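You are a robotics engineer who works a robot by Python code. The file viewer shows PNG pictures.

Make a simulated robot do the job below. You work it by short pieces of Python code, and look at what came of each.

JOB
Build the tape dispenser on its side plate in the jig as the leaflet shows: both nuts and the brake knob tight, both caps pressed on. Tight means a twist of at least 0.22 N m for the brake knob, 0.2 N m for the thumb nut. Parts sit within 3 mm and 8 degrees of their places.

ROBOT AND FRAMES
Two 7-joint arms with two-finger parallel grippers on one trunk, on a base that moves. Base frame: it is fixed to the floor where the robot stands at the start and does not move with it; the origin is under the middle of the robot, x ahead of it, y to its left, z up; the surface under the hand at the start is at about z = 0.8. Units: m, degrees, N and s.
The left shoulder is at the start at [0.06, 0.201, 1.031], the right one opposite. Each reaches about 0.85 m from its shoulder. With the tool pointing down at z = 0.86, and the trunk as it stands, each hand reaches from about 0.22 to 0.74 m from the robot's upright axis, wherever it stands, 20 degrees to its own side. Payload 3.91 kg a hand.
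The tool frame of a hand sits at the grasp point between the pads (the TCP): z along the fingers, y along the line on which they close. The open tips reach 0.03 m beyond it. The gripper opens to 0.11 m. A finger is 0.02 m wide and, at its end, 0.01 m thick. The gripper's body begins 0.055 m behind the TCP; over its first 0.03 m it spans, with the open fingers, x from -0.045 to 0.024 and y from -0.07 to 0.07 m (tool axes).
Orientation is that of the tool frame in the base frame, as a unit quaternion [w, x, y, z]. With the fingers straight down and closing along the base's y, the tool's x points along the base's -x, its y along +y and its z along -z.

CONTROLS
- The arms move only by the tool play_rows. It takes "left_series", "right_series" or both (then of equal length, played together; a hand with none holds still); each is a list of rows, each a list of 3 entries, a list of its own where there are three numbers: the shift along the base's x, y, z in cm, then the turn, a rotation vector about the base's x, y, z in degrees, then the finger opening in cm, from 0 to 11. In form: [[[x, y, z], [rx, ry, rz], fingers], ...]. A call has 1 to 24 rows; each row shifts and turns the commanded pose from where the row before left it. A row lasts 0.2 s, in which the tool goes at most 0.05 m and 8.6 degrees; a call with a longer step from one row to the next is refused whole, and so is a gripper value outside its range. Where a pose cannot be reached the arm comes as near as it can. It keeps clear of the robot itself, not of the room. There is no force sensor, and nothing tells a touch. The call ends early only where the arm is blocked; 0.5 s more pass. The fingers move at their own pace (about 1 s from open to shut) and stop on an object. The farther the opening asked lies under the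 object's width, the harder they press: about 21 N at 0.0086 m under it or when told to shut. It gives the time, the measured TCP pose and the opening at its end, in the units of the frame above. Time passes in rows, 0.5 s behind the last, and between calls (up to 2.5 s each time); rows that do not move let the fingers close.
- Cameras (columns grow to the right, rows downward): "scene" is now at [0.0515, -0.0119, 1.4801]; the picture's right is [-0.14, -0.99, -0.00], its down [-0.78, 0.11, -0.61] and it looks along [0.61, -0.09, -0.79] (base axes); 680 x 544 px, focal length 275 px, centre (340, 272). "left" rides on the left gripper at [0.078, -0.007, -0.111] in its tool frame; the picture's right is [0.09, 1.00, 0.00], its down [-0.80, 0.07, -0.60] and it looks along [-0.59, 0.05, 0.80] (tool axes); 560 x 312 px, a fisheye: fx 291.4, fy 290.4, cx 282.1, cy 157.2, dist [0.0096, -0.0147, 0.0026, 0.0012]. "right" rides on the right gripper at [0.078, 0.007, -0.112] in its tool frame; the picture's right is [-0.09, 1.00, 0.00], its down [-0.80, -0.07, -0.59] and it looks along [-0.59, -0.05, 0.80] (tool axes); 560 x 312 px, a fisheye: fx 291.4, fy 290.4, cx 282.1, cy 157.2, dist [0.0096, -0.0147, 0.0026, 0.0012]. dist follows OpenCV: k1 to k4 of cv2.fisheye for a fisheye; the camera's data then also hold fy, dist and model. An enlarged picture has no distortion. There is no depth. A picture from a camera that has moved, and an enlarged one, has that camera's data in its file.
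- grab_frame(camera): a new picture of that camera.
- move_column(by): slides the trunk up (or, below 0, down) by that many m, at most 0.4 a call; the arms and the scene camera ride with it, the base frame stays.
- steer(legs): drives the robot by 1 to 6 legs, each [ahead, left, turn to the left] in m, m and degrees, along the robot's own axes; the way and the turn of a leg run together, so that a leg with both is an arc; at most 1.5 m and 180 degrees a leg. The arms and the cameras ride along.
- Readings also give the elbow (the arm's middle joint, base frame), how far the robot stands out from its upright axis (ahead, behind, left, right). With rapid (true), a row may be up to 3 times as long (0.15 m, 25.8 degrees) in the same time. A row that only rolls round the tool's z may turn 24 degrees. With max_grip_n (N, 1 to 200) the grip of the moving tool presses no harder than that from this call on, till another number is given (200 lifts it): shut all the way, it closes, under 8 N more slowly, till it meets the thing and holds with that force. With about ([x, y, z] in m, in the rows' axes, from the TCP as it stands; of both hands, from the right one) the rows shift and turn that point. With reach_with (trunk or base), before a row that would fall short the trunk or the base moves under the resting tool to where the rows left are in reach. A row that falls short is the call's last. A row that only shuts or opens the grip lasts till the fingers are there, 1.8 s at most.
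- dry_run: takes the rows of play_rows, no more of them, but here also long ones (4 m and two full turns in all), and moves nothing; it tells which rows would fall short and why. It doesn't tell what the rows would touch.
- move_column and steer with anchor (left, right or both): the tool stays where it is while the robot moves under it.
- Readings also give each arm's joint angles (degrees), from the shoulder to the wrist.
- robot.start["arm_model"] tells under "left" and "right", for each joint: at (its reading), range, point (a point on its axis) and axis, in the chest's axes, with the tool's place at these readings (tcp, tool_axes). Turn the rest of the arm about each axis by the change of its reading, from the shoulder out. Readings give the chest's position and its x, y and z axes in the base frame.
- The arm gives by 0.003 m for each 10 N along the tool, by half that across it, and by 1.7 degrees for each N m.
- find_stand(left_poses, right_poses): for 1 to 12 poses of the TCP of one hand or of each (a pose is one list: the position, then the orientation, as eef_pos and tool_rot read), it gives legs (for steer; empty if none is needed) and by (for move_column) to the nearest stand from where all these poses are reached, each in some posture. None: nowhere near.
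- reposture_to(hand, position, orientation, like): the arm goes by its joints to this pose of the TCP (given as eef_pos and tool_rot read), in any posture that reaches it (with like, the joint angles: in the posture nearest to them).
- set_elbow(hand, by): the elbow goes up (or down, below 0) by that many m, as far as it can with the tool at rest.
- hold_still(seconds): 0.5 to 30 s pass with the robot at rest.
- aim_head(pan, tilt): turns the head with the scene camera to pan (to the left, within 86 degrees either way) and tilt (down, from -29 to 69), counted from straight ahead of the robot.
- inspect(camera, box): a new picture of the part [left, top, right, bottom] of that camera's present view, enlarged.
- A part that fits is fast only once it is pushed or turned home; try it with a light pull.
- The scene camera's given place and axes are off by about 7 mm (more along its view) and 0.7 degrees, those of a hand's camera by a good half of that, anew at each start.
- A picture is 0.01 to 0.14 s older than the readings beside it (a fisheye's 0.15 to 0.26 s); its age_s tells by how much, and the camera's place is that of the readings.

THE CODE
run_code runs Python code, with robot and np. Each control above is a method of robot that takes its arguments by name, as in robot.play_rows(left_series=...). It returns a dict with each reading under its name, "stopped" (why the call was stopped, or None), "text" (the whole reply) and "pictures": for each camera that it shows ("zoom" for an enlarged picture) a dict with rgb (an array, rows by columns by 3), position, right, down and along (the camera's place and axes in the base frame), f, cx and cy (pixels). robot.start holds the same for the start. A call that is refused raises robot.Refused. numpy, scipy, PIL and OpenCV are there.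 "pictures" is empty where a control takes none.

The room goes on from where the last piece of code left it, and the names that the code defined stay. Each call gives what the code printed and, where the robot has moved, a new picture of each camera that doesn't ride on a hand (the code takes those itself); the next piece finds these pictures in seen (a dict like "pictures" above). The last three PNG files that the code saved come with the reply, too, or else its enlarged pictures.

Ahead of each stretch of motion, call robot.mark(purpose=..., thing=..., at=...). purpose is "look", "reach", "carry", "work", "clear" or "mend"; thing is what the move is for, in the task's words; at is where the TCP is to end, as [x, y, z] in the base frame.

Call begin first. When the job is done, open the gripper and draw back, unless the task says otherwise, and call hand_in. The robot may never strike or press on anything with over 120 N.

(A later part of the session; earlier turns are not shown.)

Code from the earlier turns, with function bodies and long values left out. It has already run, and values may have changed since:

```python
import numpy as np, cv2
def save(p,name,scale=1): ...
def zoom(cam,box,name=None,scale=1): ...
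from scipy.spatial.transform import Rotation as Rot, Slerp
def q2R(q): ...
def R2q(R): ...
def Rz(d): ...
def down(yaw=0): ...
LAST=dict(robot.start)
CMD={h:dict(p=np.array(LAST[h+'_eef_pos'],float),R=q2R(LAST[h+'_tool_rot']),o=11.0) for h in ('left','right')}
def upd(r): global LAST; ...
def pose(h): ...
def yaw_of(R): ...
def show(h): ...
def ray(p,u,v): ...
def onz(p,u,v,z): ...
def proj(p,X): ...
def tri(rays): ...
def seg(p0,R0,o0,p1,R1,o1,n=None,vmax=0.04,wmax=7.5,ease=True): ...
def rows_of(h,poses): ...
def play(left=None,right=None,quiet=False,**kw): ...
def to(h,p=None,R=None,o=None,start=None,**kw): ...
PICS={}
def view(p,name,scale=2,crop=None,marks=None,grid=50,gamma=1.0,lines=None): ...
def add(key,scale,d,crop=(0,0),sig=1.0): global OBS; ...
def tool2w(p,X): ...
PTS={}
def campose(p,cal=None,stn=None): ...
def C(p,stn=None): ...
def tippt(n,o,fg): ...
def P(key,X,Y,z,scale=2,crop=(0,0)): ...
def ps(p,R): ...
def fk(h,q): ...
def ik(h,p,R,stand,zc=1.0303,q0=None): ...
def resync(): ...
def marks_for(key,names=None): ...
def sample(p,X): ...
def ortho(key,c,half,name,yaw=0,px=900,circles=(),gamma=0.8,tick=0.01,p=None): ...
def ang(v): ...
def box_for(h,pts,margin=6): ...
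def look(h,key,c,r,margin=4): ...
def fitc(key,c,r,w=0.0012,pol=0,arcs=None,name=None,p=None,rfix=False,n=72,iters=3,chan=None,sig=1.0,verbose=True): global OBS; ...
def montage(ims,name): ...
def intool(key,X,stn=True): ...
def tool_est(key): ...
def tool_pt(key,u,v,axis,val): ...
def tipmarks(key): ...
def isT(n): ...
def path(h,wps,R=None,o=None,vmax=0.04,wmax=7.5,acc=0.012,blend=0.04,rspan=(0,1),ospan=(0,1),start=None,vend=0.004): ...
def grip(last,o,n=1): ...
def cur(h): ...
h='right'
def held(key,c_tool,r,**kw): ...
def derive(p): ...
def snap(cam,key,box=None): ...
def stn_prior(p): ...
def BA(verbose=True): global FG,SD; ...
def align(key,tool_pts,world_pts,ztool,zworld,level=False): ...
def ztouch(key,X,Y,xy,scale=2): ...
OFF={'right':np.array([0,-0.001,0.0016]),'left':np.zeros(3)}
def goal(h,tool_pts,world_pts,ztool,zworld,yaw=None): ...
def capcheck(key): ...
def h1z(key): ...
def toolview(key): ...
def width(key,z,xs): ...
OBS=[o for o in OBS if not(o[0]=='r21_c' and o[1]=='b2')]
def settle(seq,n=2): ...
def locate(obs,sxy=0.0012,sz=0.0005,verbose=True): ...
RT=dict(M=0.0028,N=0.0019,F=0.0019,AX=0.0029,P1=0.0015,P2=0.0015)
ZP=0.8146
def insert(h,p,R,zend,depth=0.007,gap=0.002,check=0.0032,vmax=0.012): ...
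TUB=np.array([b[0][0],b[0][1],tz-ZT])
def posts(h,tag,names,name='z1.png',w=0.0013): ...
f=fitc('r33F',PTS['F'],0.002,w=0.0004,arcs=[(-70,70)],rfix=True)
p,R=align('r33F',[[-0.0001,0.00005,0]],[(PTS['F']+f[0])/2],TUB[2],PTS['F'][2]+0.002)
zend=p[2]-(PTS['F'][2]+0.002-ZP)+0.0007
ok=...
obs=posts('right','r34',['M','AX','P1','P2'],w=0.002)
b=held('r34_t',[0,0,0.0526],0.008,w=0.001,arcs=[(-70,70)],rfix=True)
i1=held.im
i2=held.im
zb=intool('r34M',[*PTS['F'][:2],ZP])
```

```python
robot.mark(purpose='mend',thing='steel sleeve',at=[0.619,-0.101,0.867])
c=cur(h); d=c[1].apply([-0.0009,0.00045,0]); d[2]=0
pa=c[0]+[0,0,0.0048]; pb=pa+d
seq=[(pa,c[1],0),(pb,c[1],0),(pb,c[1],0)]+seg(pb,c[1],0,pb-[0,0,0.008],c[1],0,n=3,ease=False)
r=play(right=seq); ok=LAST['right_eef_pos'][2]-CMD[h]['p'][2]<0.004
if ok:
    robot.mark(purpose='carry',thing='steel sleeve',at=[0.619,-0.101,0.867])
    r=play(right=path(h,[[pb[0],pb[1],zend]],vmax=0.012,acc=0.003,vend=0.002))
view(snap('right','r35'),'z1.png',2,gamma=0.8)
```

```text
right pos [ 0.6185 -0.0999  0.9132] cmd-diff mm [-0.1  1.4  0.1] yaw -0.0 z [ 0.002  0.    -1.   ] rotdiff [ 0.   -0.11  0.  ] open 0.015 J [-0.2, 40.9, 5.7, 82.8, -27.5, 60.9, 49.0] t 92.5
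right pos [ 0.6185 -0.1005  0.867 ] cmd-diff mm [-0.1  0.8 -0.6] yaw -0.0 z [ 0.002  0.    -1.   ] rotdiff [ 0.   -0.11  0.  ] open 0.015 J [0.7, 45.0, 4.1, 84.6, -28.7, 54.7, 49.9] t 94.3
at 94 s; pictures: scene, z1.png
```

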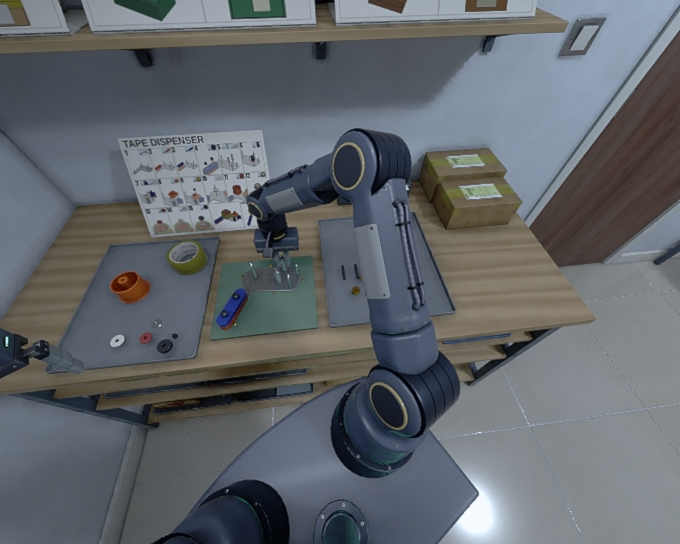

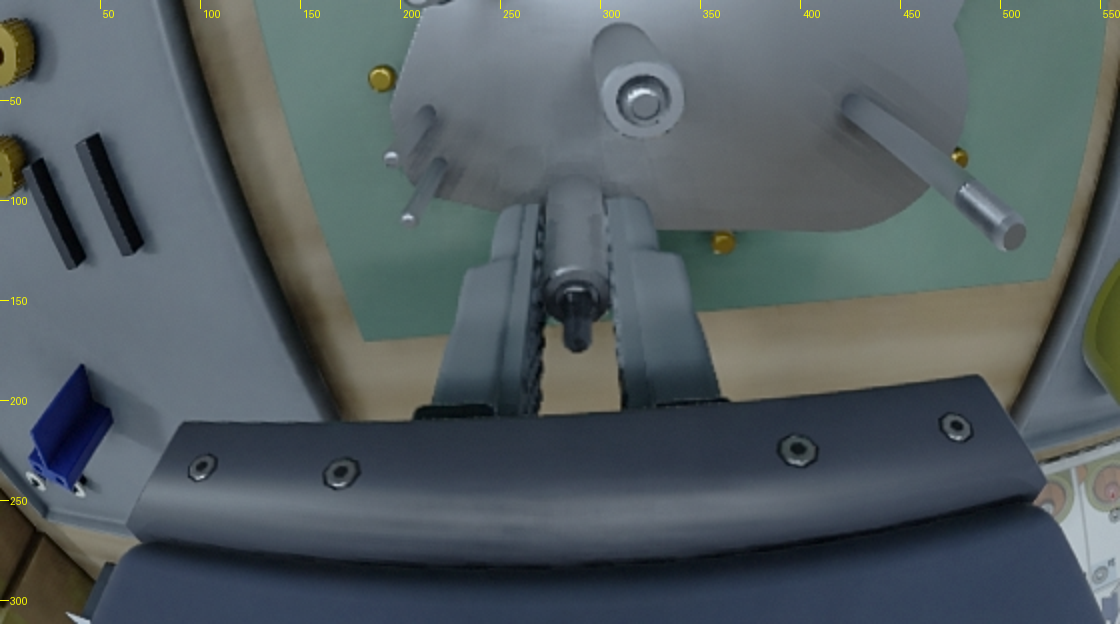

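```python
robot.mark(purpose='clear',thing='steel sleeve',at=[0.619,-0.101,0.93])
r=play(right=grip(cur(h),2.9),quiet=True)
obs=posts('right','r36',['F','M','AX','P1','P2'],w=0.002); locate(obs)
look('right','r36_t',PTS['F']-[0,0,.008],0.012); view('r36_t','z3.png',1.2,gamma=0.7)
BA(['W1','W2']); w1=PTS['W1']
robot.mark(purpose='reach',thing='small white washer',at=[w1[0],w1[1],0.841])
p0=CMD[h]['p']
r=play(right=settle(path(h,[[p0[0],p0[1],0.945],[w1[0]-0.005,w1[1]+0.01,0.925],[w1[0]-0.0005,w1[1],0.856]],blend=0.04,o=3.2)))
look('right','r37_w',PTS['W1'],0.016); view('r37_w','z2.png',1.8,gamma=0.7,marks=marks_for('r37_w',['W1']))
```

```text
fit r36F [ 0.61902 -0.10038  0.88397] d 3.96 mad 0.010 n 70
fit r36M [ 0.57632 -0.08448  0.86913] d 5.39 mad 0.045 n 68
fit r36AX [ 0.59227 -0.01618  0.89441] d 5.98 mad 0.015 n 71
fit r36P1 [ 0.58795 -0.13957  0.85245] d 2.64 mad 0.035 n 72
fit r36P2 [ 0.60399 -0.13906  0.85255] d 2.65 mad 0.039 n 72
located; residual mm [ 0.34 -0.11 -0.09 -0.12 -0.04  0.14 -0.06 -0.02  0.01  0.05] off [-0.1  0.7  1. ] tilt [-0.0012 -0.0009]
rms 0.34 big []
right rot deg [ 0.15 -0.64 -0.18] t mm [-1.5 -0.1 10.2] sd [0.08 0.05 0.03] [0.1 0.3 0.5]
W1 [ 0.7799 -0.456   0.8186] [0.6 0.6 1. ]
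W2 [ 0.7813 -0.5111  0.8186] [0.6 0.8 1. ]
right pos [ 0.7796 -0.456   0.8574] cmd-diff mm [0.2 0.  1.4] yaw 0.1 z [ 0.006  0.004 -1.   ] rotdiff [ 0.23 -0.34  0.11] open 0.0311 J [39.8, 49.4, 2.9, 51.1, -19.1, 67.6, -2.8] t 99.4
at 99 s; pictures: scene, z1.png, z3.png, z2.png
```

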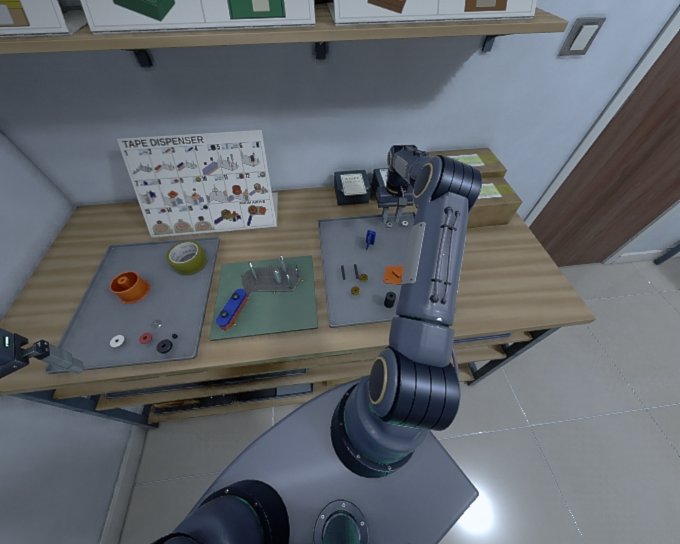

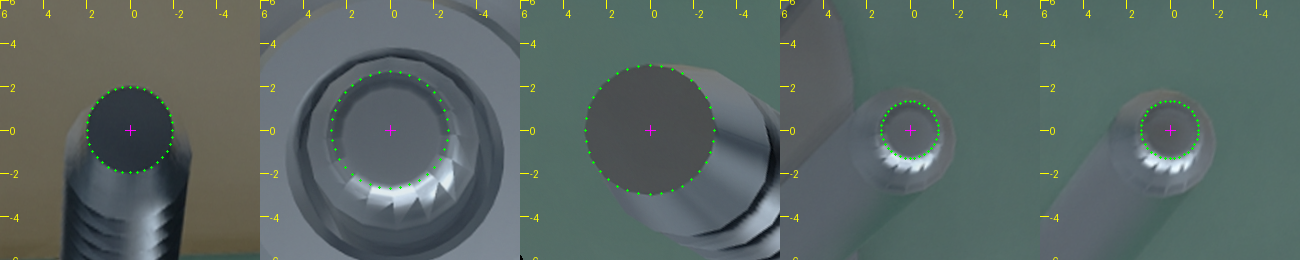

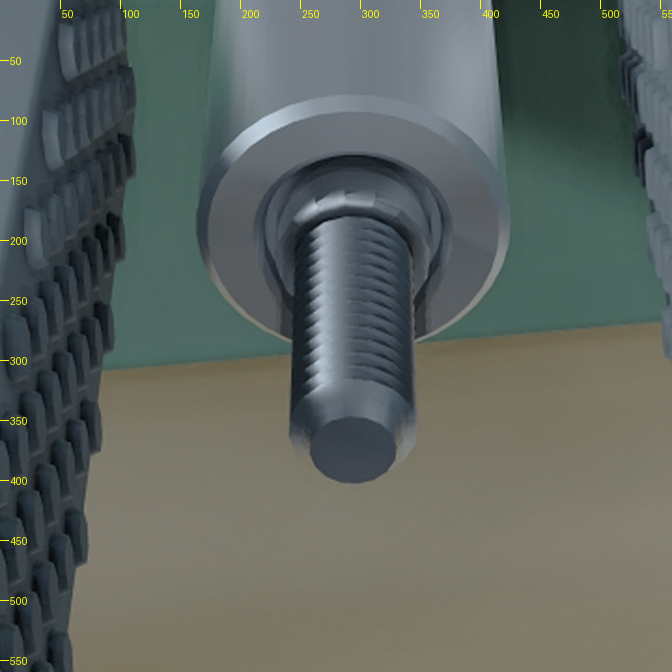

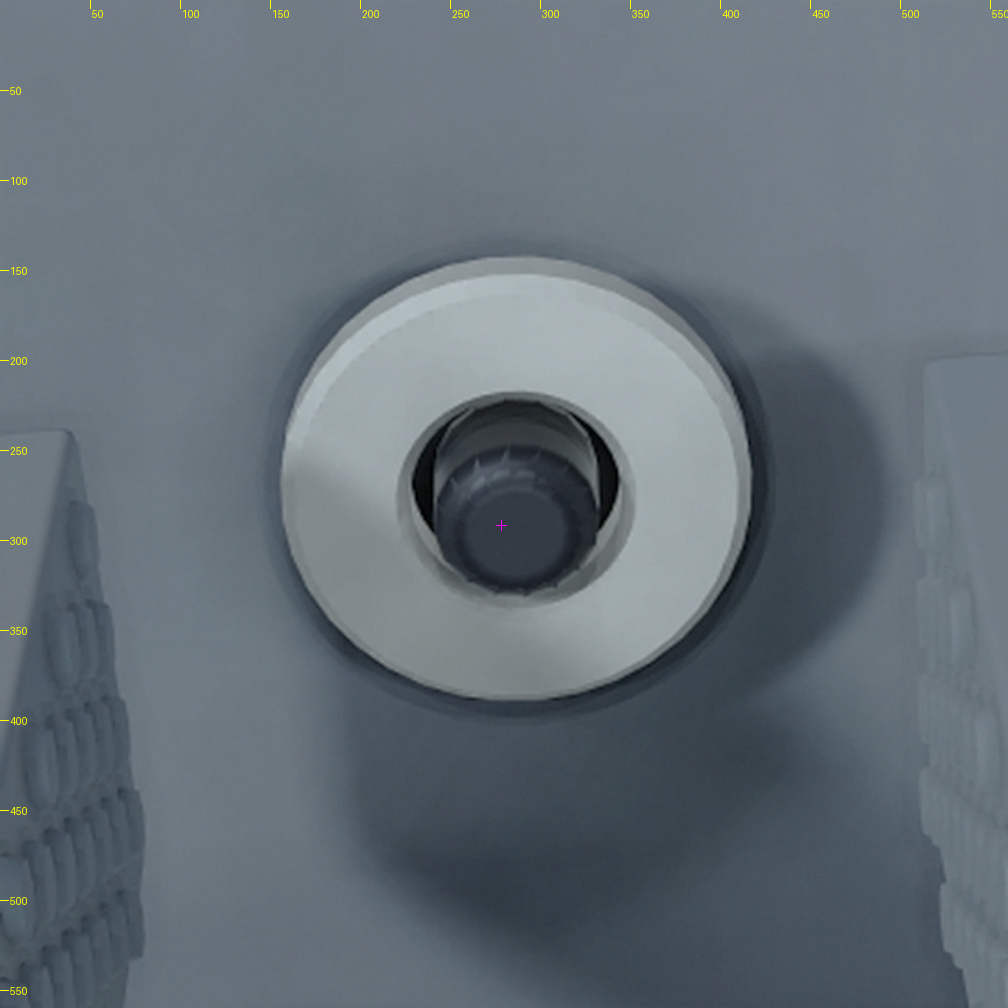

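```python
OBS=[o for o in OBS if o[1]!='W1o']; PTS.pop('W1o',None)
add('r37_w',1.8,dict(W1=(517,533)),sig=2)
look('right','r37_w2',PTS['W2'],0.014); view('r37_w2','z2.png',1.2,gamma=0.7,marks=marks_for('r37_w2',['W2']))
ims=[]
for k,(X,Y,s) in dict(r37_w=(516,500,1.8),r31_w=(930,568,2),r2_w1=(416,434,1.5),r7_w=(638,471,1.5)).items():
    c=fitc(k,P(k,X,Y,0.8145,s),0.0052,w=0.0005,pol=1,name='W1t',sig=1.5); ims.append(ortho(k,c[0],0.012,None,px=340,circles=[c,(c[0],0.0104)],tick=.004))
montage(ims,'z1.png')
c=fitc('r31_w',P('r31_w',327,643,0.8145),0.0052,w=0.0005,pol=1,name='W2t',sig=1.5); c=fitc('r7_w',P('r7_w',187,420,0.8145,1.5),0.0052,w=0.0005,pol=1,name='W2t',sig=1.5)
BA(['W1','W1t','W2','W2t']); print(tool_est('r37_w')[0]-CMD[h]['p'])
for z in (0,0.001,0.002,0.003): fitc('r37_w',PTS['W1t']-[0,0,z],0.01,w=0.001,arcs=[(-50,50)],pol=-1,rfix=True)
fitc('r37_w',PTS['W1t']-[0,0,0.001],0.01,w=0.001,arcs=[(70,110),(250,290)],pol=-1)
```

```text
fit W1t [ 0.7809  -0.45544  0.8145 ] d 10.27 mad 0.012 n 69
fit W1t [ 0.78018 -0.4569   0.8145 ] d 9.94 mad 0.057 n 72
fit W1t [ 0.78062 -0.4562   0.8145 ] d 10.02 mad 0.034 n 66
fit W1t [ 0.78163 -0.45801  0.8145 ] d 10.17 mad 0.027 n 65
fit W2t [ 0.78158 -0.51234  0.8145 ] d 10.05 mad 0.066 n 65
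fit W2t [ 0.78311 -0.51365  0.8145 ] d 10.19 mad 0.028 n 62
rms 0.34 big []
right rot deg [ 0.14 -0.63 -0.18] t mm [-1.5 -0.1 10.2] sd [0.08 0.05 0.03] [0.1 0.3 0.5]
W1 [ 0.78   -0.4557  0.8189] [0.5 0.4 0.8]
W1t [ 0.7796 -0.4557  0.8168] [0.4 0.3 0.8]
W2 [ 0.7814 -0.511   0.8187] [0.6 0.7 0.9]
W2t [ 0.7809 -0.5101  0.8171] [0.6 1.  1.2]
[-5.29201500e-05  1.64184894e-04  1.31561338e-03]
fit r37_w [ 0.77864 -0.45567  0.81678] d 20.00 mad 0.023 n 21
fit r37_w [ 0.77907 -0.45569  0.81578] d 20.00 mad 0.015 n 21
fit r37_w [ 0.7795  -0.45571  0.81478] d 20.00 mad 0.015 n 21
fit r37_w [ 0.77992 -0.45574  0.81378] d 20.00 mad 0.014 n 21
fit r37_w [ 0.77973 -0.45571  0.81578] d 20.05 mad 0.018 n 18
at 99 s; pictures: z2.png, z1.png
```

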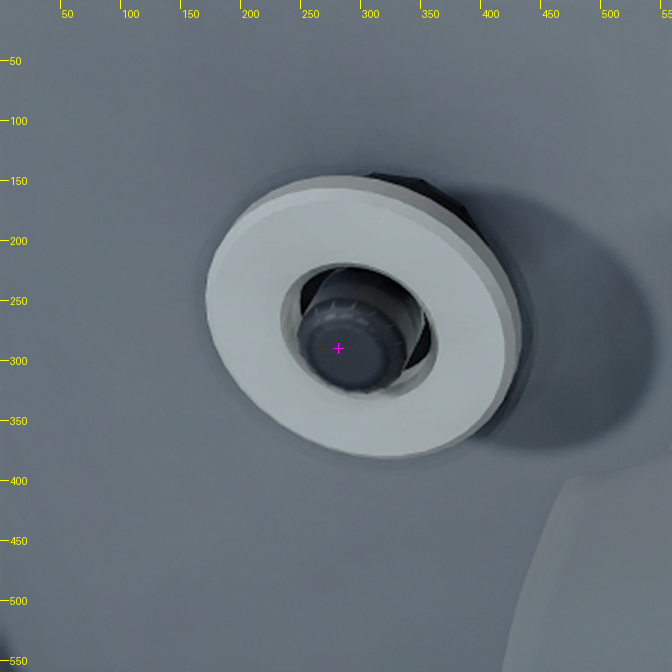

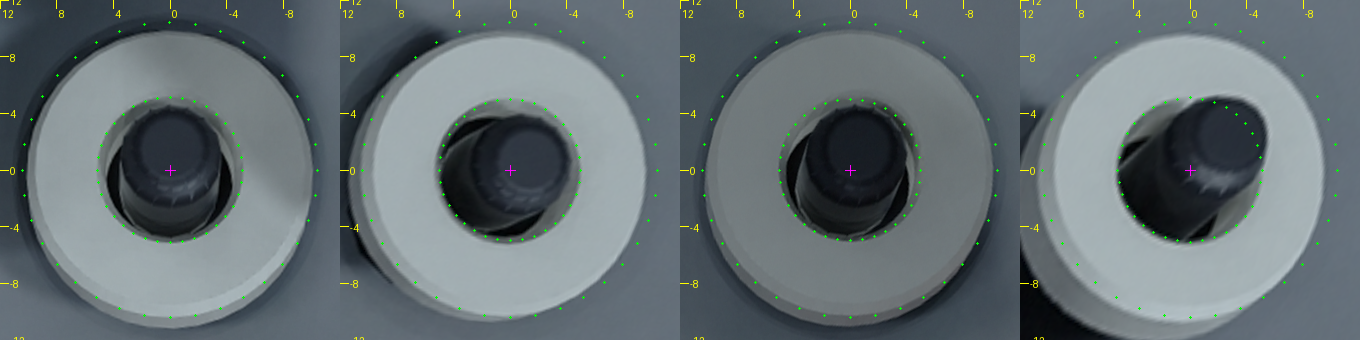

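```python
p,R=align('r37_w',[[0,0,0]],[PTS['W1t']],0.0255,0.817)
seq=path(h,[p],R=R,o=2.7,acc=0.005); seq+=grip(seq[-1],0)
r=play(right=seq)
look('right','r38_w',CMD[h]['p']+CMD[h]['R'].apply([0,0,0.027]),0.014); view('r38_w','z1.png',1.5,gamma=0.7)
tz=(PICS['r38_w']['tp'][2]+PICS['r38_w']['rp'][2]+2*(CMD[h]['p'][2]+0.0013))/4; print(tz)
b=held('r38_w',[0,0,tz-0.817],0.00505,w=0.0012,pol=1); held.im.save('z2.png')
```

```text
shift mm [  0.17   0.04 -14.82] turn 0.00
right pos [ 0.7787 -0.4544  0.8422] cmd-diff mm [-0.9  1.6  1. ] yaw 0.1 z [-0.     0.002 -1.   ] rotdiff [0.11 0.   0.11] open 0.0192 J [40.1, 50.8, 2.7, 51.3, -19.1, 66.2, -2.8] t 100.8
0.8422426195981627
held [-0.1  -0.09 25.24] d 9.16
at 101 s; pictures: scene, z1.png, z2.png
```

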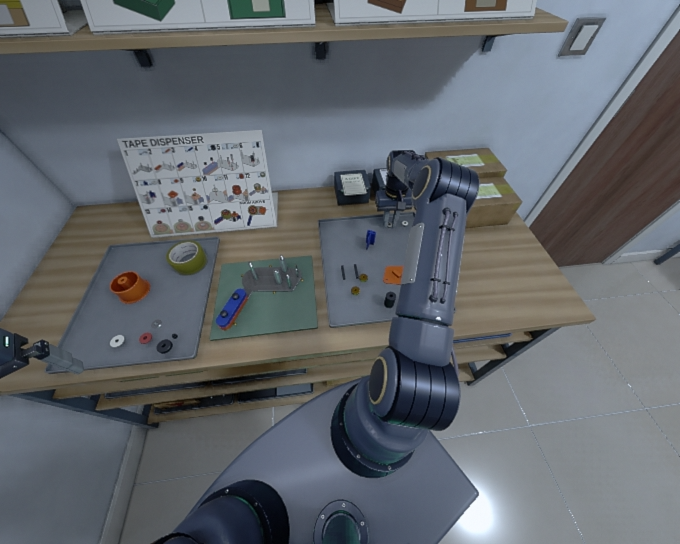

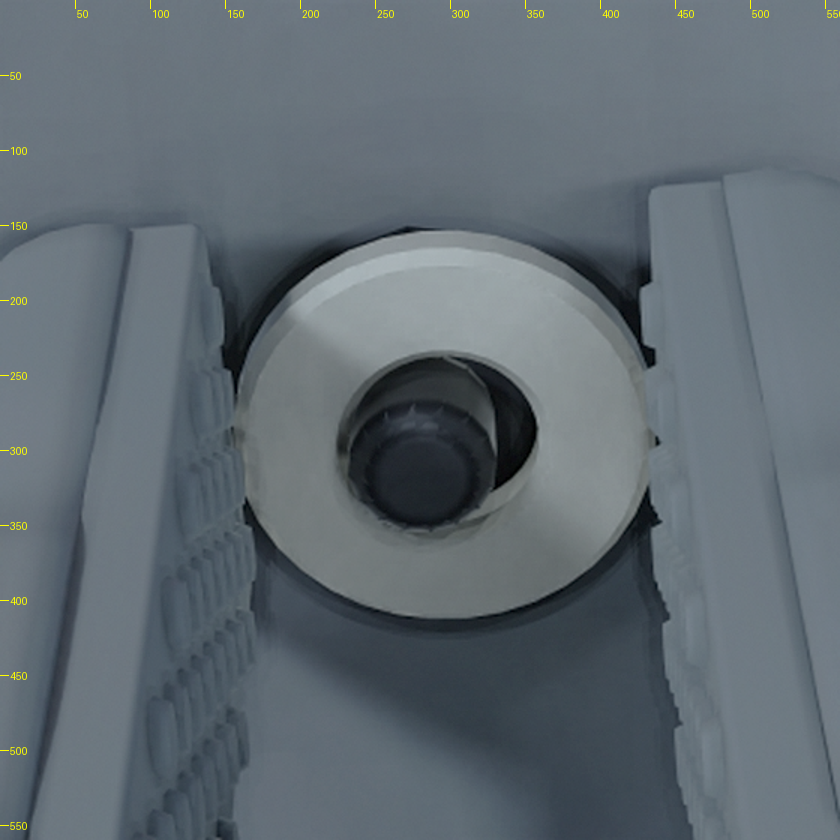

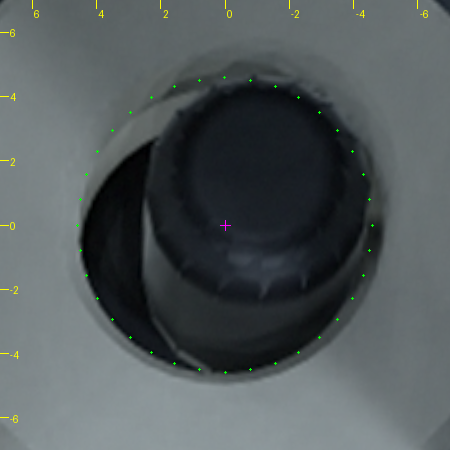

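```python
WS=np.array([-0.0002,-0.0001,0.0283]); OFF['right']=np.array([0.0,0.0003,0.001])
p,R=goal(h,[WS],[PTS['N']],WS[2],PTS['N'][2]+0.002,yaw=0)
robot.mark(purpose='carry',thing='small white washer',at=[p[0],p[1],0.845])
c=cur(h); p0=c[0]+[0,-0.0008,0]
seq=[(p0+[0,0,0.001],c[1],0),(p0+[0,0,0.004],c[1],0)]
seq+=path(h,[[p0[0],p0[1],0.95],[p[0],p[1],0.965],p],R=R,blend=0.03,vend=0.003,start=seq[-1])
r=play(right=settle(seq))
view(snap('right','r39'),'z1.png',2,gamma=0.8,marks=marks_for('r39'))
look('right','r39_w',CMD[h]['p']+CMD[h]['R'].apply([0,0,0.03]),0.013); view('r39_w','z2.png',1.8,gamma=0.7,marks=marks_for('r39_w',['N']))
```

```text
right pos [ 0.5499 -0.1171  0.913 ] cmd-diff mm [-0.8  2.4  0.2] yaw 0.1 z [ 0.002  0.002 -1.   ] rotdiff [ 0.11 -0.11  0.11] open 0.0192 J [-1.2, 32.8, 7.5, 99.4, -29.8, 54.5, 56.4] t 105.9
at 106 s; pictures: scene, z1.png, z2.png
```

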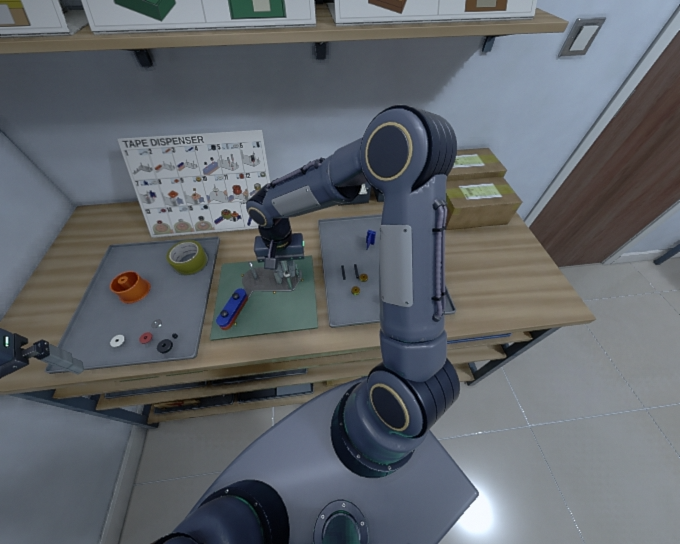

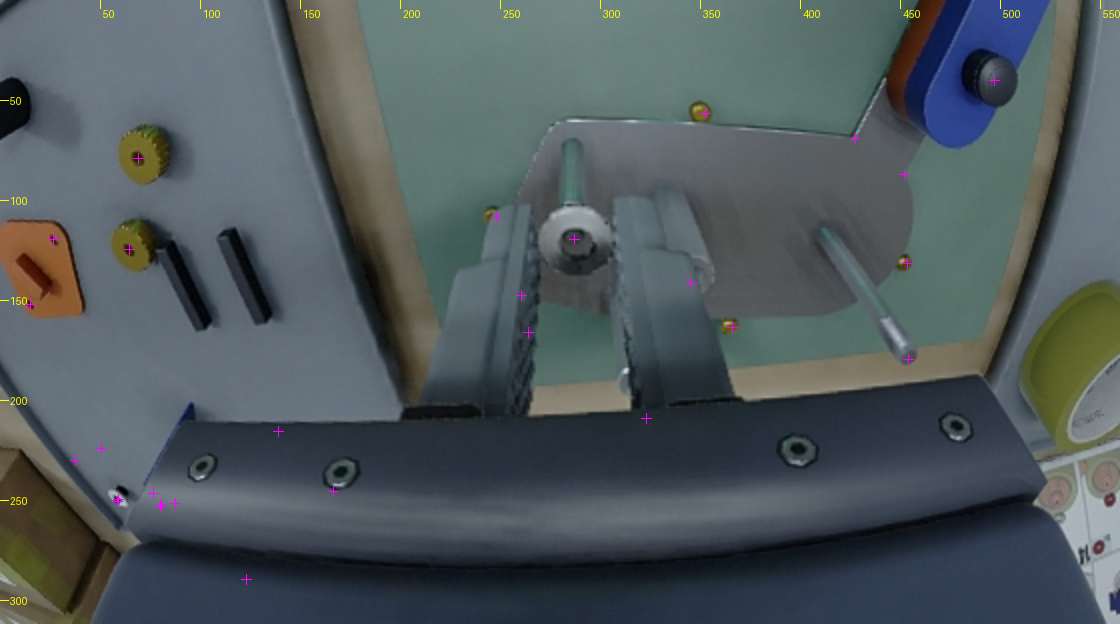

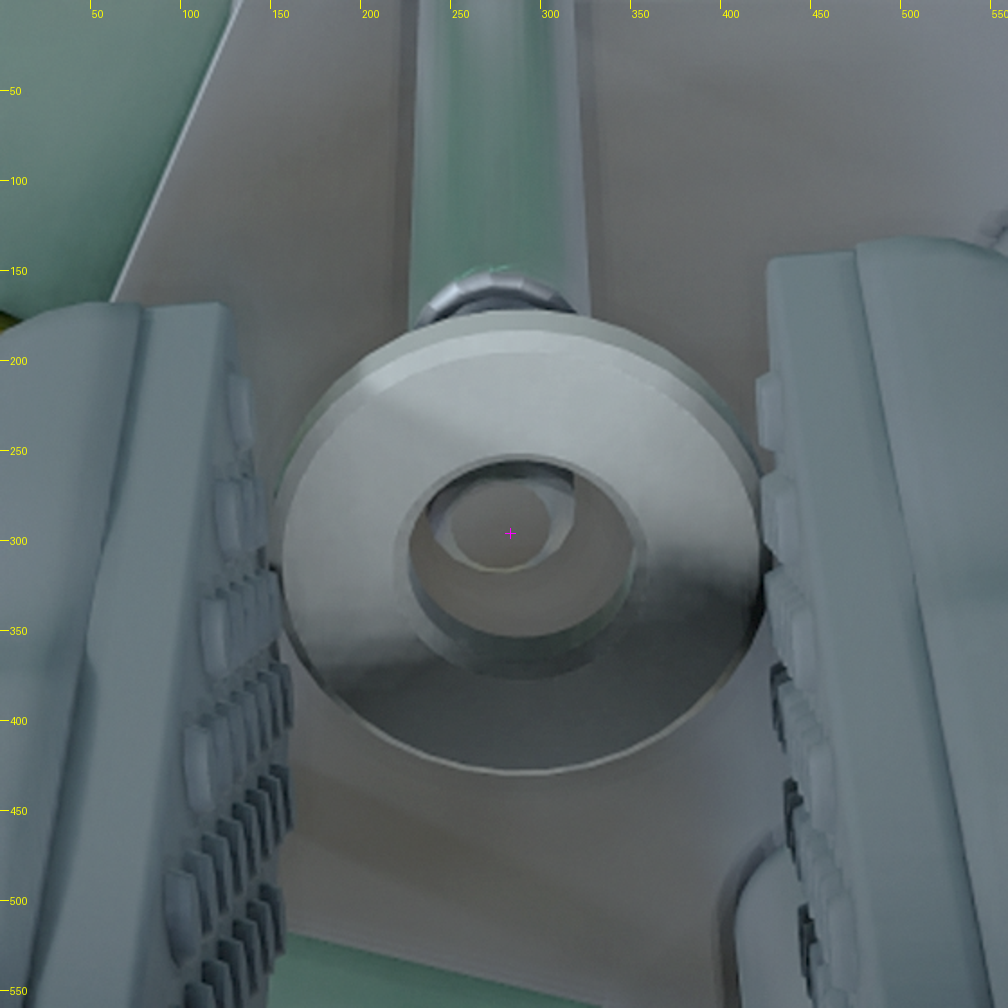

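```python
n=fitc('r39_w',P('r39_w',501,524,PTS['N'][2],1.8),0.002,w=0.0003,rfix=True)
obs=posts('right','r39',['AX'],w=0.002,name='z3.png'); locate(obs+[('r39_w','N',n[0])])
print('N in tool',(intool('r39_w',PTS['N'])*1000).round(2))
b=held('r39_w',[-0.0002,0,0.0253],0.0051,w=0.0003); i1=held.im; b2=held('r39_w',[-0.0002,0,0.026],0.0100,w=0.0004,arcs=[(120,240)],rfix=True); montage([i1,held.im],'z1.png')
WS=np.array([b[0][0],b[0][1],0.0283]); ZSH=0.8682
p,R=align('r39_w',[WS],[PTS['N']],WS[2],PTS['N'][2]+0.0005); p2=p-[0,0,PTS['N'][2]+0.0005-ZSH-0.002]
r=play(right=settle(path(h,[p,p2],vmax=0.004,acc=0.002,blend=0.001,vend=0.001)))
look('right','r40_w',CMD[h]['p']+CMD[h]['R'].apply([0,0,0.025]),0.013); view('r40_w','z2.png',1.8,gamma=0.7,marks=marks_for('r40_w',['N']))
```

```text
fit r39_w [ 0.55038 -0.11974  0.88347] d 4.00 mad 0.031 n 71
fit r39AX [ 0.59226 -0.01852  0.89455] d 5.89 mad 0.015 n 71
located; residual mm [-0.03  0.01  0.02 -0.01] off [-0.1  0.9 -0.1] tilt [0.0006 0.0015]
N in tool [-0.33 -0.77 29.19]
held [-0.25  0.   25.3 ] d 10.08
held [ 0.06  0.05 26.  ] d 20.00
shift mm [ 0.08 -0.77 -0.39] turn 0.00
right pos [ 0.5503 -0.1205  0.8992] cmd-diff mm [-0.5 -0.2  0.6] yaw 0.1 z [ 0.002  0.002 -1.   ] rotdiff [ 0.11 -0.11  0.11] open 0.0192 J [-0.8, 34.1, 6.8, 100.2, -30.5, 52.3, 56.7] t 107.5
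at 108 s; pictures: scene, z3.png, z1.png, z2.png
```

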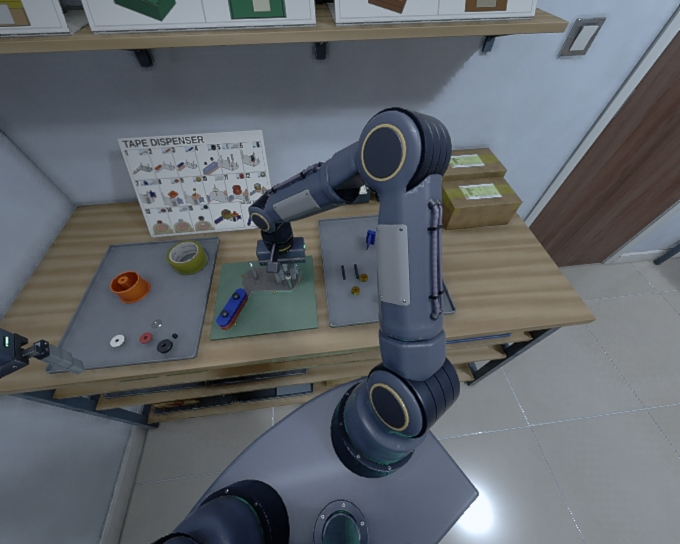

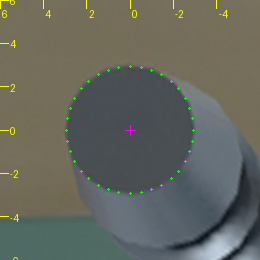

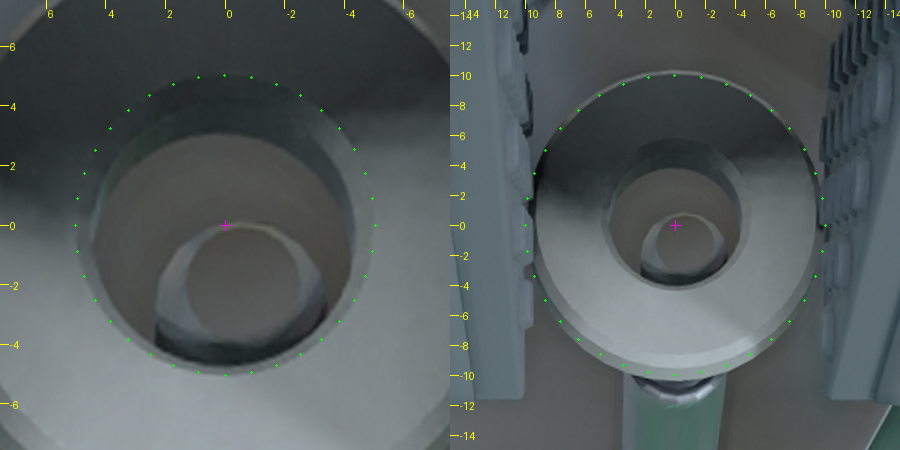

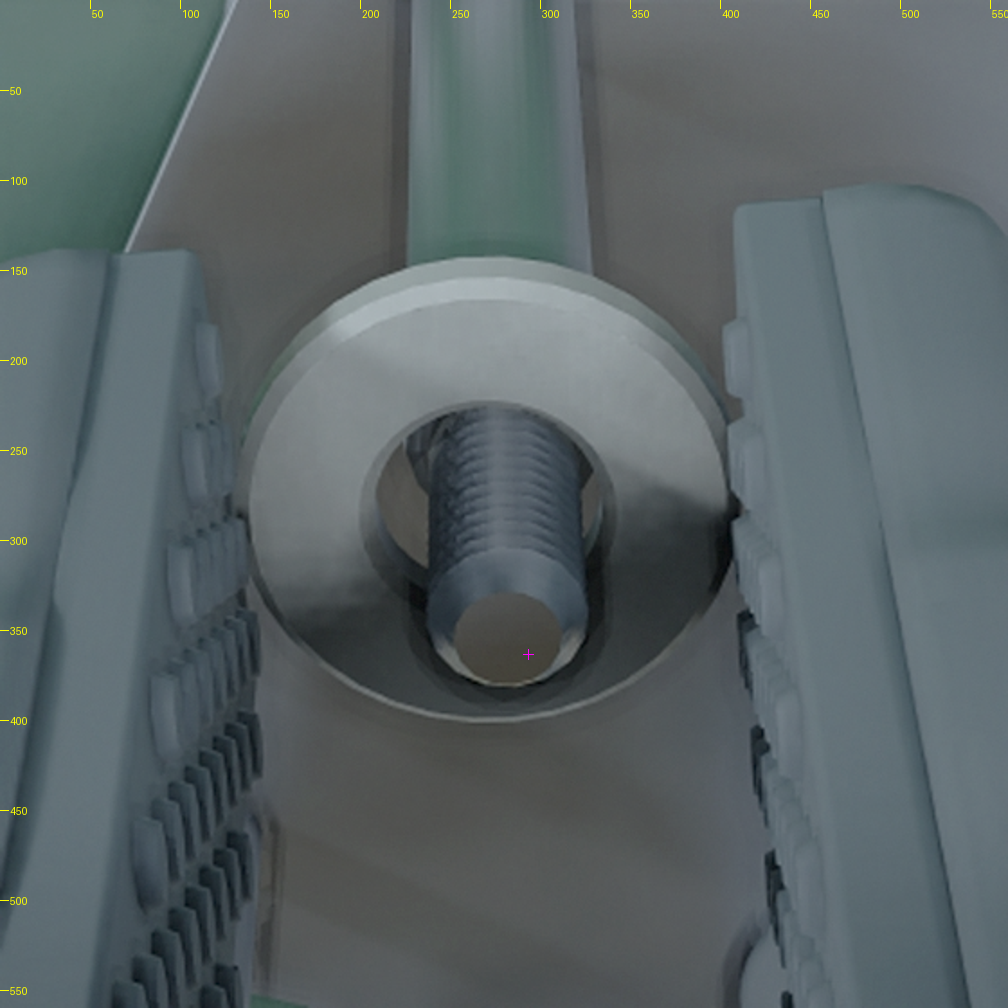

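```python
def seeN(key,guess=None,n='N',others=('AX',),w=0.0016):
    obs=posts(h,key,[n]+list(others),w=w,name='z3.png'); locate(obs); v=intool(key+n,PTS[n]); tilt=tool_est(key+n)[1].inv().apply([0,0,-1])
    print(n,'top in tool',(v*1000).round(2)); return v,tilt
v,tl=seeN('r40'); at=lambda v,tl,z:v+tl*(z-v[2])/tl[2]
d=at(v,tl,0.03)-WS; print('offset',(d*1000).round(2))
c=cur(h); dd=c[1].apply([d[0],d[1],0])*0.85
r=play(right=settle([(c[0]+dd-[0,0,0.0008],c[1],0)],3))
v,tl=seeN('r41'); d=at(v,tl,0.03)-WS; print('offset',(d*1000).round(2))
look('right','r41_w',CMD[h]['p']+CMD[h]['R'].apply([0,0,0.025]),0.013); view('r41_w','z2.png',1.5,gamma=0.7)
```

```text
fit r40N [ 0.55018 -0.12009  0.88347] d 4.10 mad 0.035 n 68
fit r40AX [ 0.59261 -0.01827  0.89455] d 6.04 mad 0.080 n 72
located; residual mm [ 0.07  0.04 -0.04 -0.04] off [0.1 0.2 0.3] tilt [0.001  0.0011]
N top in tool [1.000e-02 7.600e-01 1.544e+01]
offset [0.28 0.74 1.7 ]
right pos [ 0.5501 -0.1192  0.8993] cmd-diff mm [-0.4  0.5  1.5] yaw 0.1 z [-0.     0.002 -1.   ] rotdiff [0.11 0.   0.11] open 0.0192 J [-0.8, 34.3, 6.8, 99.9, -30.5, 52.3, 56.6] t 108.4
fit r41N [ 0.5518  -0.1185   0.88347] d 4.12 mad 0.039 n 65
fit r41AX [ 0.59433 -0.01649  0.89455] d 5.90 mad 0.068 n 72
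located; residual mm [ 0.02  0.02 -0.03 -0.03] off [ 0.1 -0.1  1.5] tilt [-0.0002  0.0015]
N top in tool [-0.31  0.46 15.87]
offset [-0.06  0.44  1.7 ]
at 108 s; pictures: scene, z3.png, z2.png
```

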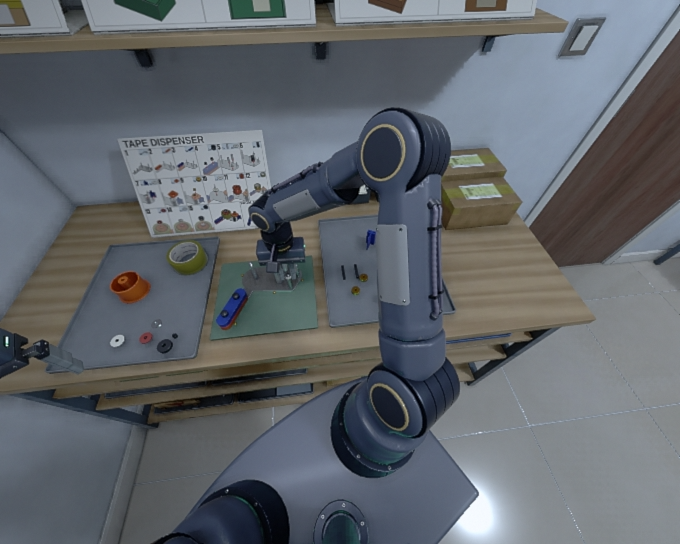

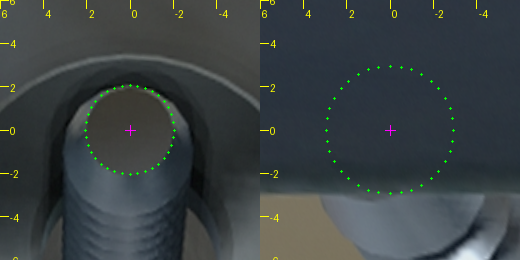

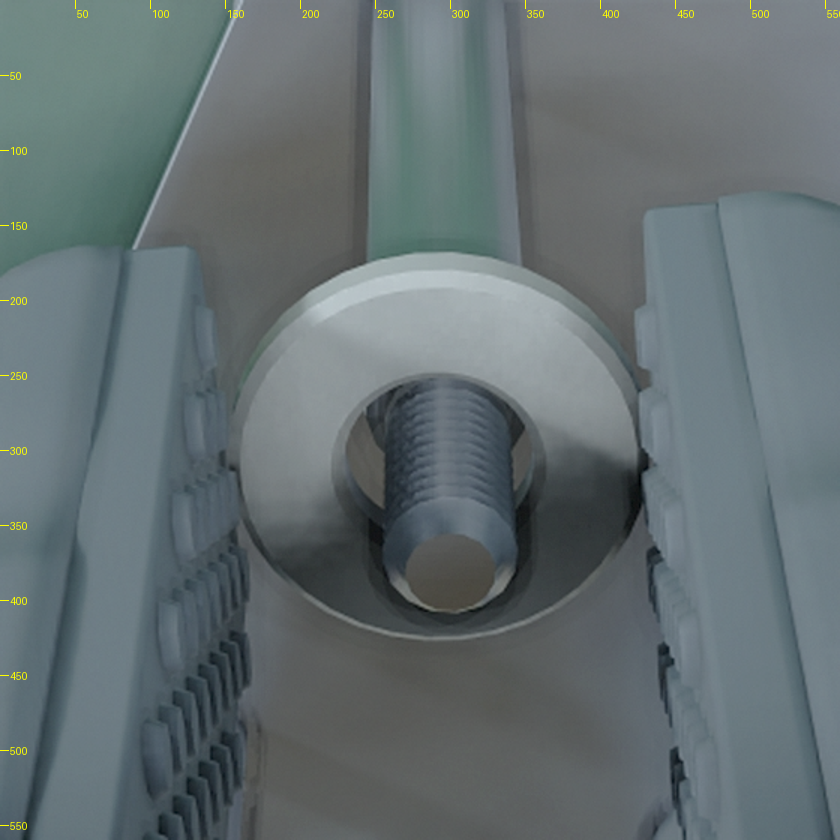

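```python
c=cur(h); p1=c[0]+[0,0.0004,-0.0005]
seq=[(p1,c[1],0)]+seg(p1,c[1],0,p1-[0,0,0.005],c[1],0,n=3,ease=False)
r=play(right=settle(seq,1))
look('right','r42_w',CMD[h]['p']+CMD[h]['R'].apply([0,0,0.025]),0.013); view('r42_w','z2.png',1.5,gamma=0.7)
b=held('r42_w',[-0.0002,0,0.0253],0.0051,w=0.0003,arcs=[(-100,100)],rfix=True); b=held('r42_w',[-0.0002,0,0.0276],0.01,w=0.0005,arcs=[(-50,50)],rfix=True); b=held('r39_w',[-0.0002,0,0.0276],0.01,w=0.0005,arcs=[(-50,50)],rfix=True)
```

```text
right pos [ 0.5502 -0.119   0.8966] cmd-diff mm [-0.3  0.3  4.3] yaw 0.1 z [ 0.002  0.002 -1.   ] rotdiff [ 0.11 -0.11  0.11] open 0.0192 J [-0.9, 34.7, 6.7, 100.0, -30.6, 52.0, 56.8] t 109.5
held [-0.11  0.03 25.3 ] d 10.20
held [ 0.18 -0.22 27.6 ] d 20.00
held [-3.10e-01 -2.00e-02  2.76e+01] d 20.00
at 110 s; pictures: scene, z2.png
```

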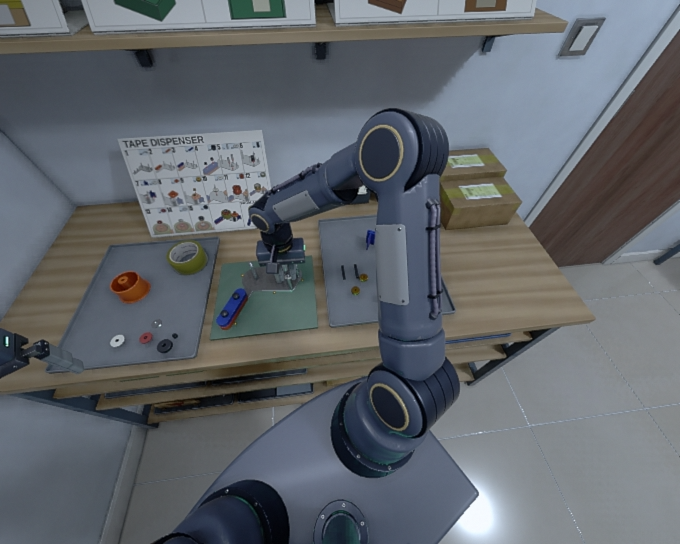

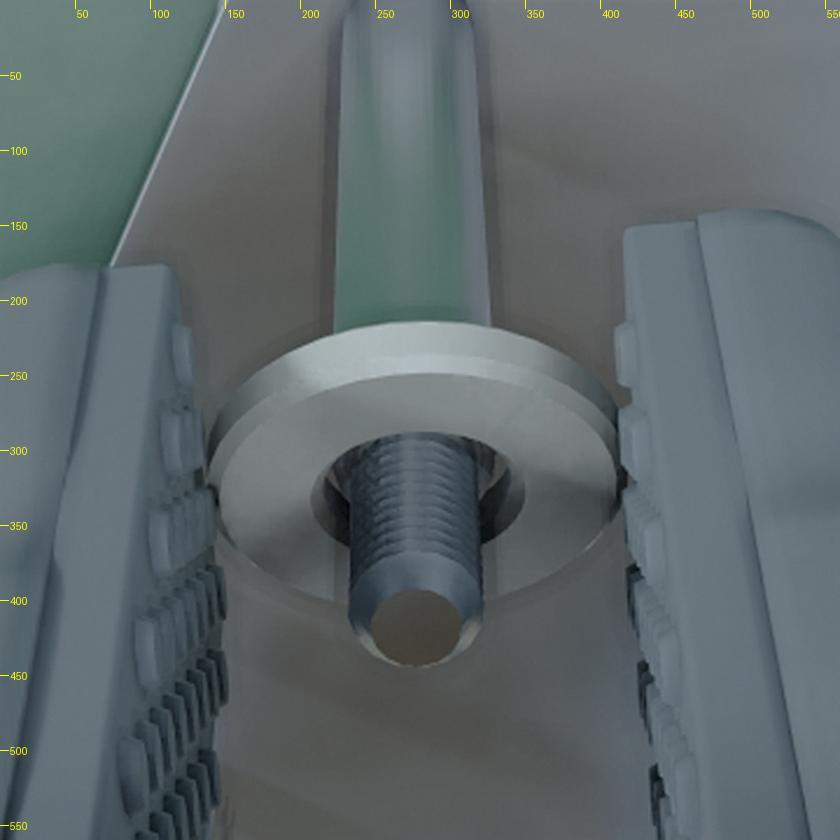

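```python
def statics(h,tag,names):
    RR=dict(b1=.0028,b2=.0028,b3=.0028,b4=.0028,b5=.0028,b6=.0028,C1=.00335,C2=.00335,RO=.00445); obs=[];ims=[]
    for n in names:
        k=tag+n; look(h,k,PTS[n],0.007)
        if n[0]=='b': RT[n]=0.00285; o=posts(h,tag,[n],name='t.png',w=0.002)[0]; c,r=o[2],0.00285
        else: c,r=fitc(k,PTS[n],RR[n],w=0.002,pol=1 if n=='RO' else 0)
        obs.append((k,n,c)); ims.append(ortho(k,c,0.007,None,px=260,circles=[(c,r)],tick=.002))
    montage(ims,'z1.png'); return obs
obs=statics('right','r42',['b3','b6','C1','C2']); locate(obs,sz=0.001)
n=fitc('r42_w',P('r42_w',416,627,PTS['N'][2],1.5),0.002,w=0.0003,rfix=True)
print('N shift',((n[0]-PTS['N'])*1000).round(2),'N top in tool',(intool('r42_w',n[0])*1000).round(2))
look('right','r42_b',[*PTS['N'][:2],ZP],0.008); g=fitc('r42_b',[*n[0][:2],ZP],0.004,w=0.0008,arcs=[(-70,70)],rfix=True); print('base in tool',(intool('r42_b',g[0])*1000).round(2))
q=toolview('r42_w'); L=[]
for th in (22,):
    Rw=Rot.from_euler('y',th,degrees=True); c0=np.array([-0.0002,0,0.0268]); an=np.radians(np.arange(0,361,5))
    for rr,dz in ((0.00935,-0.0015),(0.0051,-0.0015),(0.01,0.0008)): L.append(proj(q,c0+Rw.apply(np.stack([rr*np.cos(an),rr*np.sin(an),dz+0*an],1)))-0.5)
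view('r42_w','z2.png',2,gamma=0.7,lines=L)
```

```text
fit r42b3 [ 0.54066 -0.07213  0.81473] d 5.40 mad 0.019 n 70
fit r42b6 [0.61048 0.02634 0.81544] d 5.75 mad 0.041 n 72
fit r42C1 [ 0.55653 -0.40347  0.80861] d 6.66 mad 0.025 n 72
fit r42C2 [ 0.59481 -0.46415  0.8083 ] d 6.63 mad 0.028 n 72
located; residual mm [ 0.15  0.22 -0.07 -0.1  -0.83 -0.19  0.28  0.11] off [-0.1  0.4  3.7] tilt [-0.0014  0.0008]
fit r42_w [ 0.55042 -0.11897  0.88347] d 4.00 mad 0.033 n 70
N shift [-0.47  0.37  0.  ] N top in tool [-0.06 -0.11 12.58]
fit r42_b [ 0.55056 -0.11898  0.8146 ] d 8.00 mad 0.021 n 29
base in tool [-0.29 -0.18 81.44]
at 110 s; pictures: t.png, z1.png, z2.png
```

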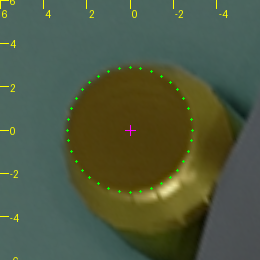

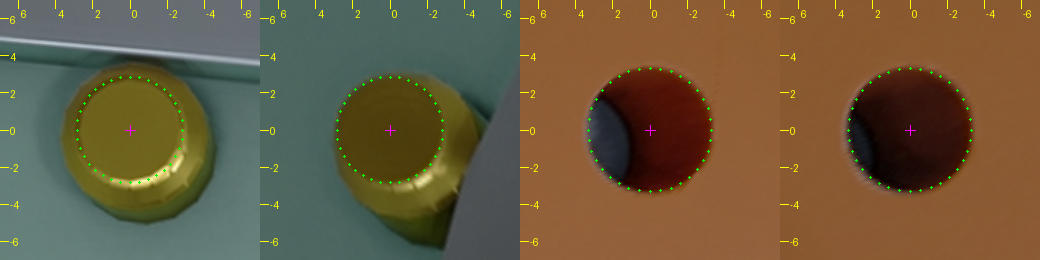

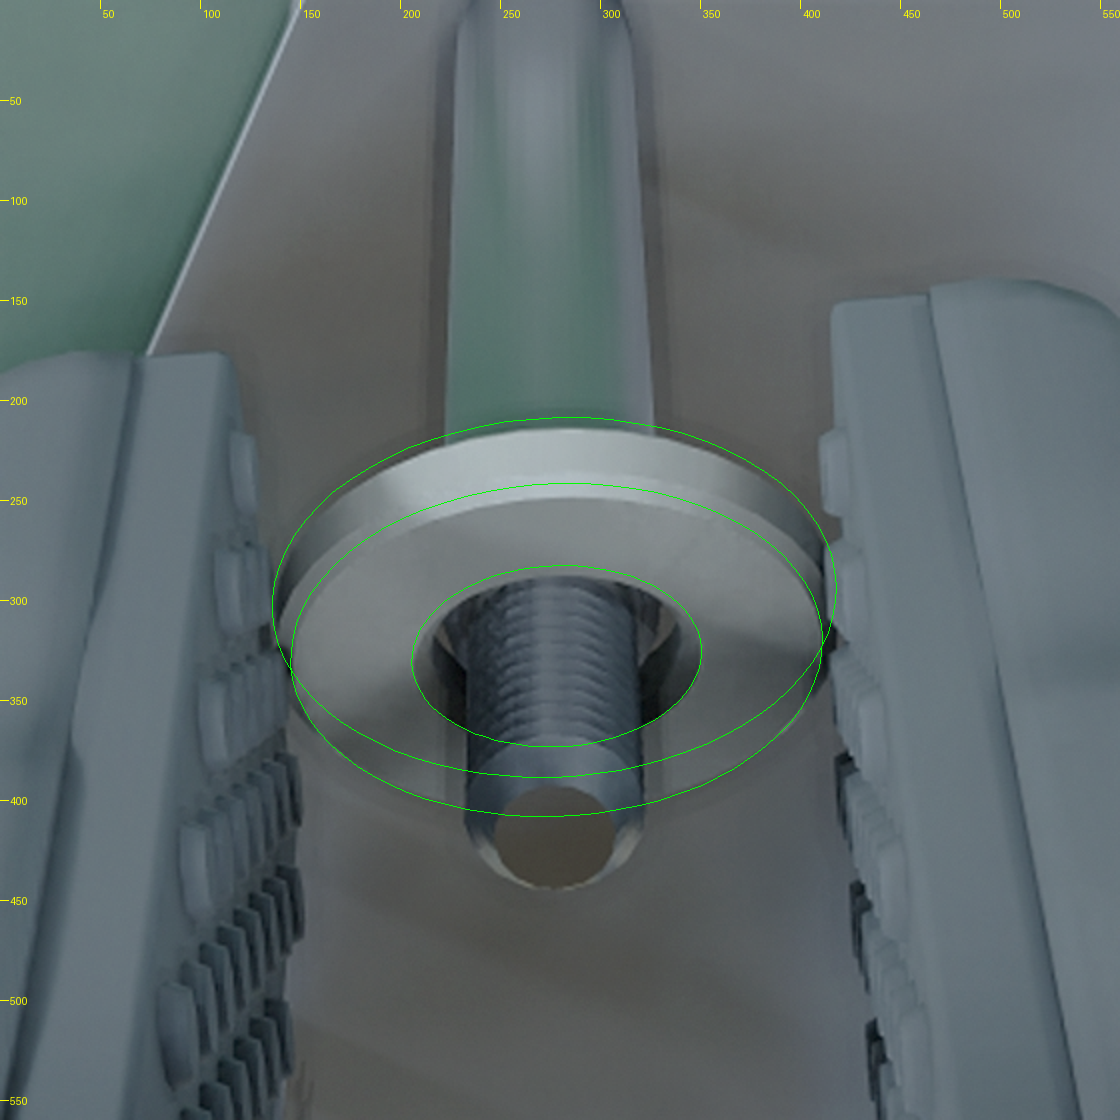

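```python
robot.mark(purpose='mend',thing='small white washer',at=[0.5495,-0.119,0.895])
c=cur(h); pa=c[0]+[0,0,0.003]; pb=pa+[-0.0012,0,0]
r=play(right=settle([(pa,c[1],0),(pa,c[1],0),((pa+pb)/2,c[1],0),(pb,c[1],0)],2),max_grip_n=2)
look('right','r43_w',CMD[h]['p']+CMD[h]['R'].apply([0,0,0.025]),0.013); view('r43_w','z2.png',1.5,gamma=0.7)
```

```text
right pos [ 0.549  -0.1177  0.8964] cmd-diff mm [-0.3  1.6  1.1] yaw 0.1 z [-0.     0.002 -1.   ] rotdiff [0.11 0.   0.11] open 0.0199 J [-1.0, 34.5, 6.6, 100.3, -30.6, 51.9, 57.0] t 110.8
at 111 s; pictures: scene, z2.png
```

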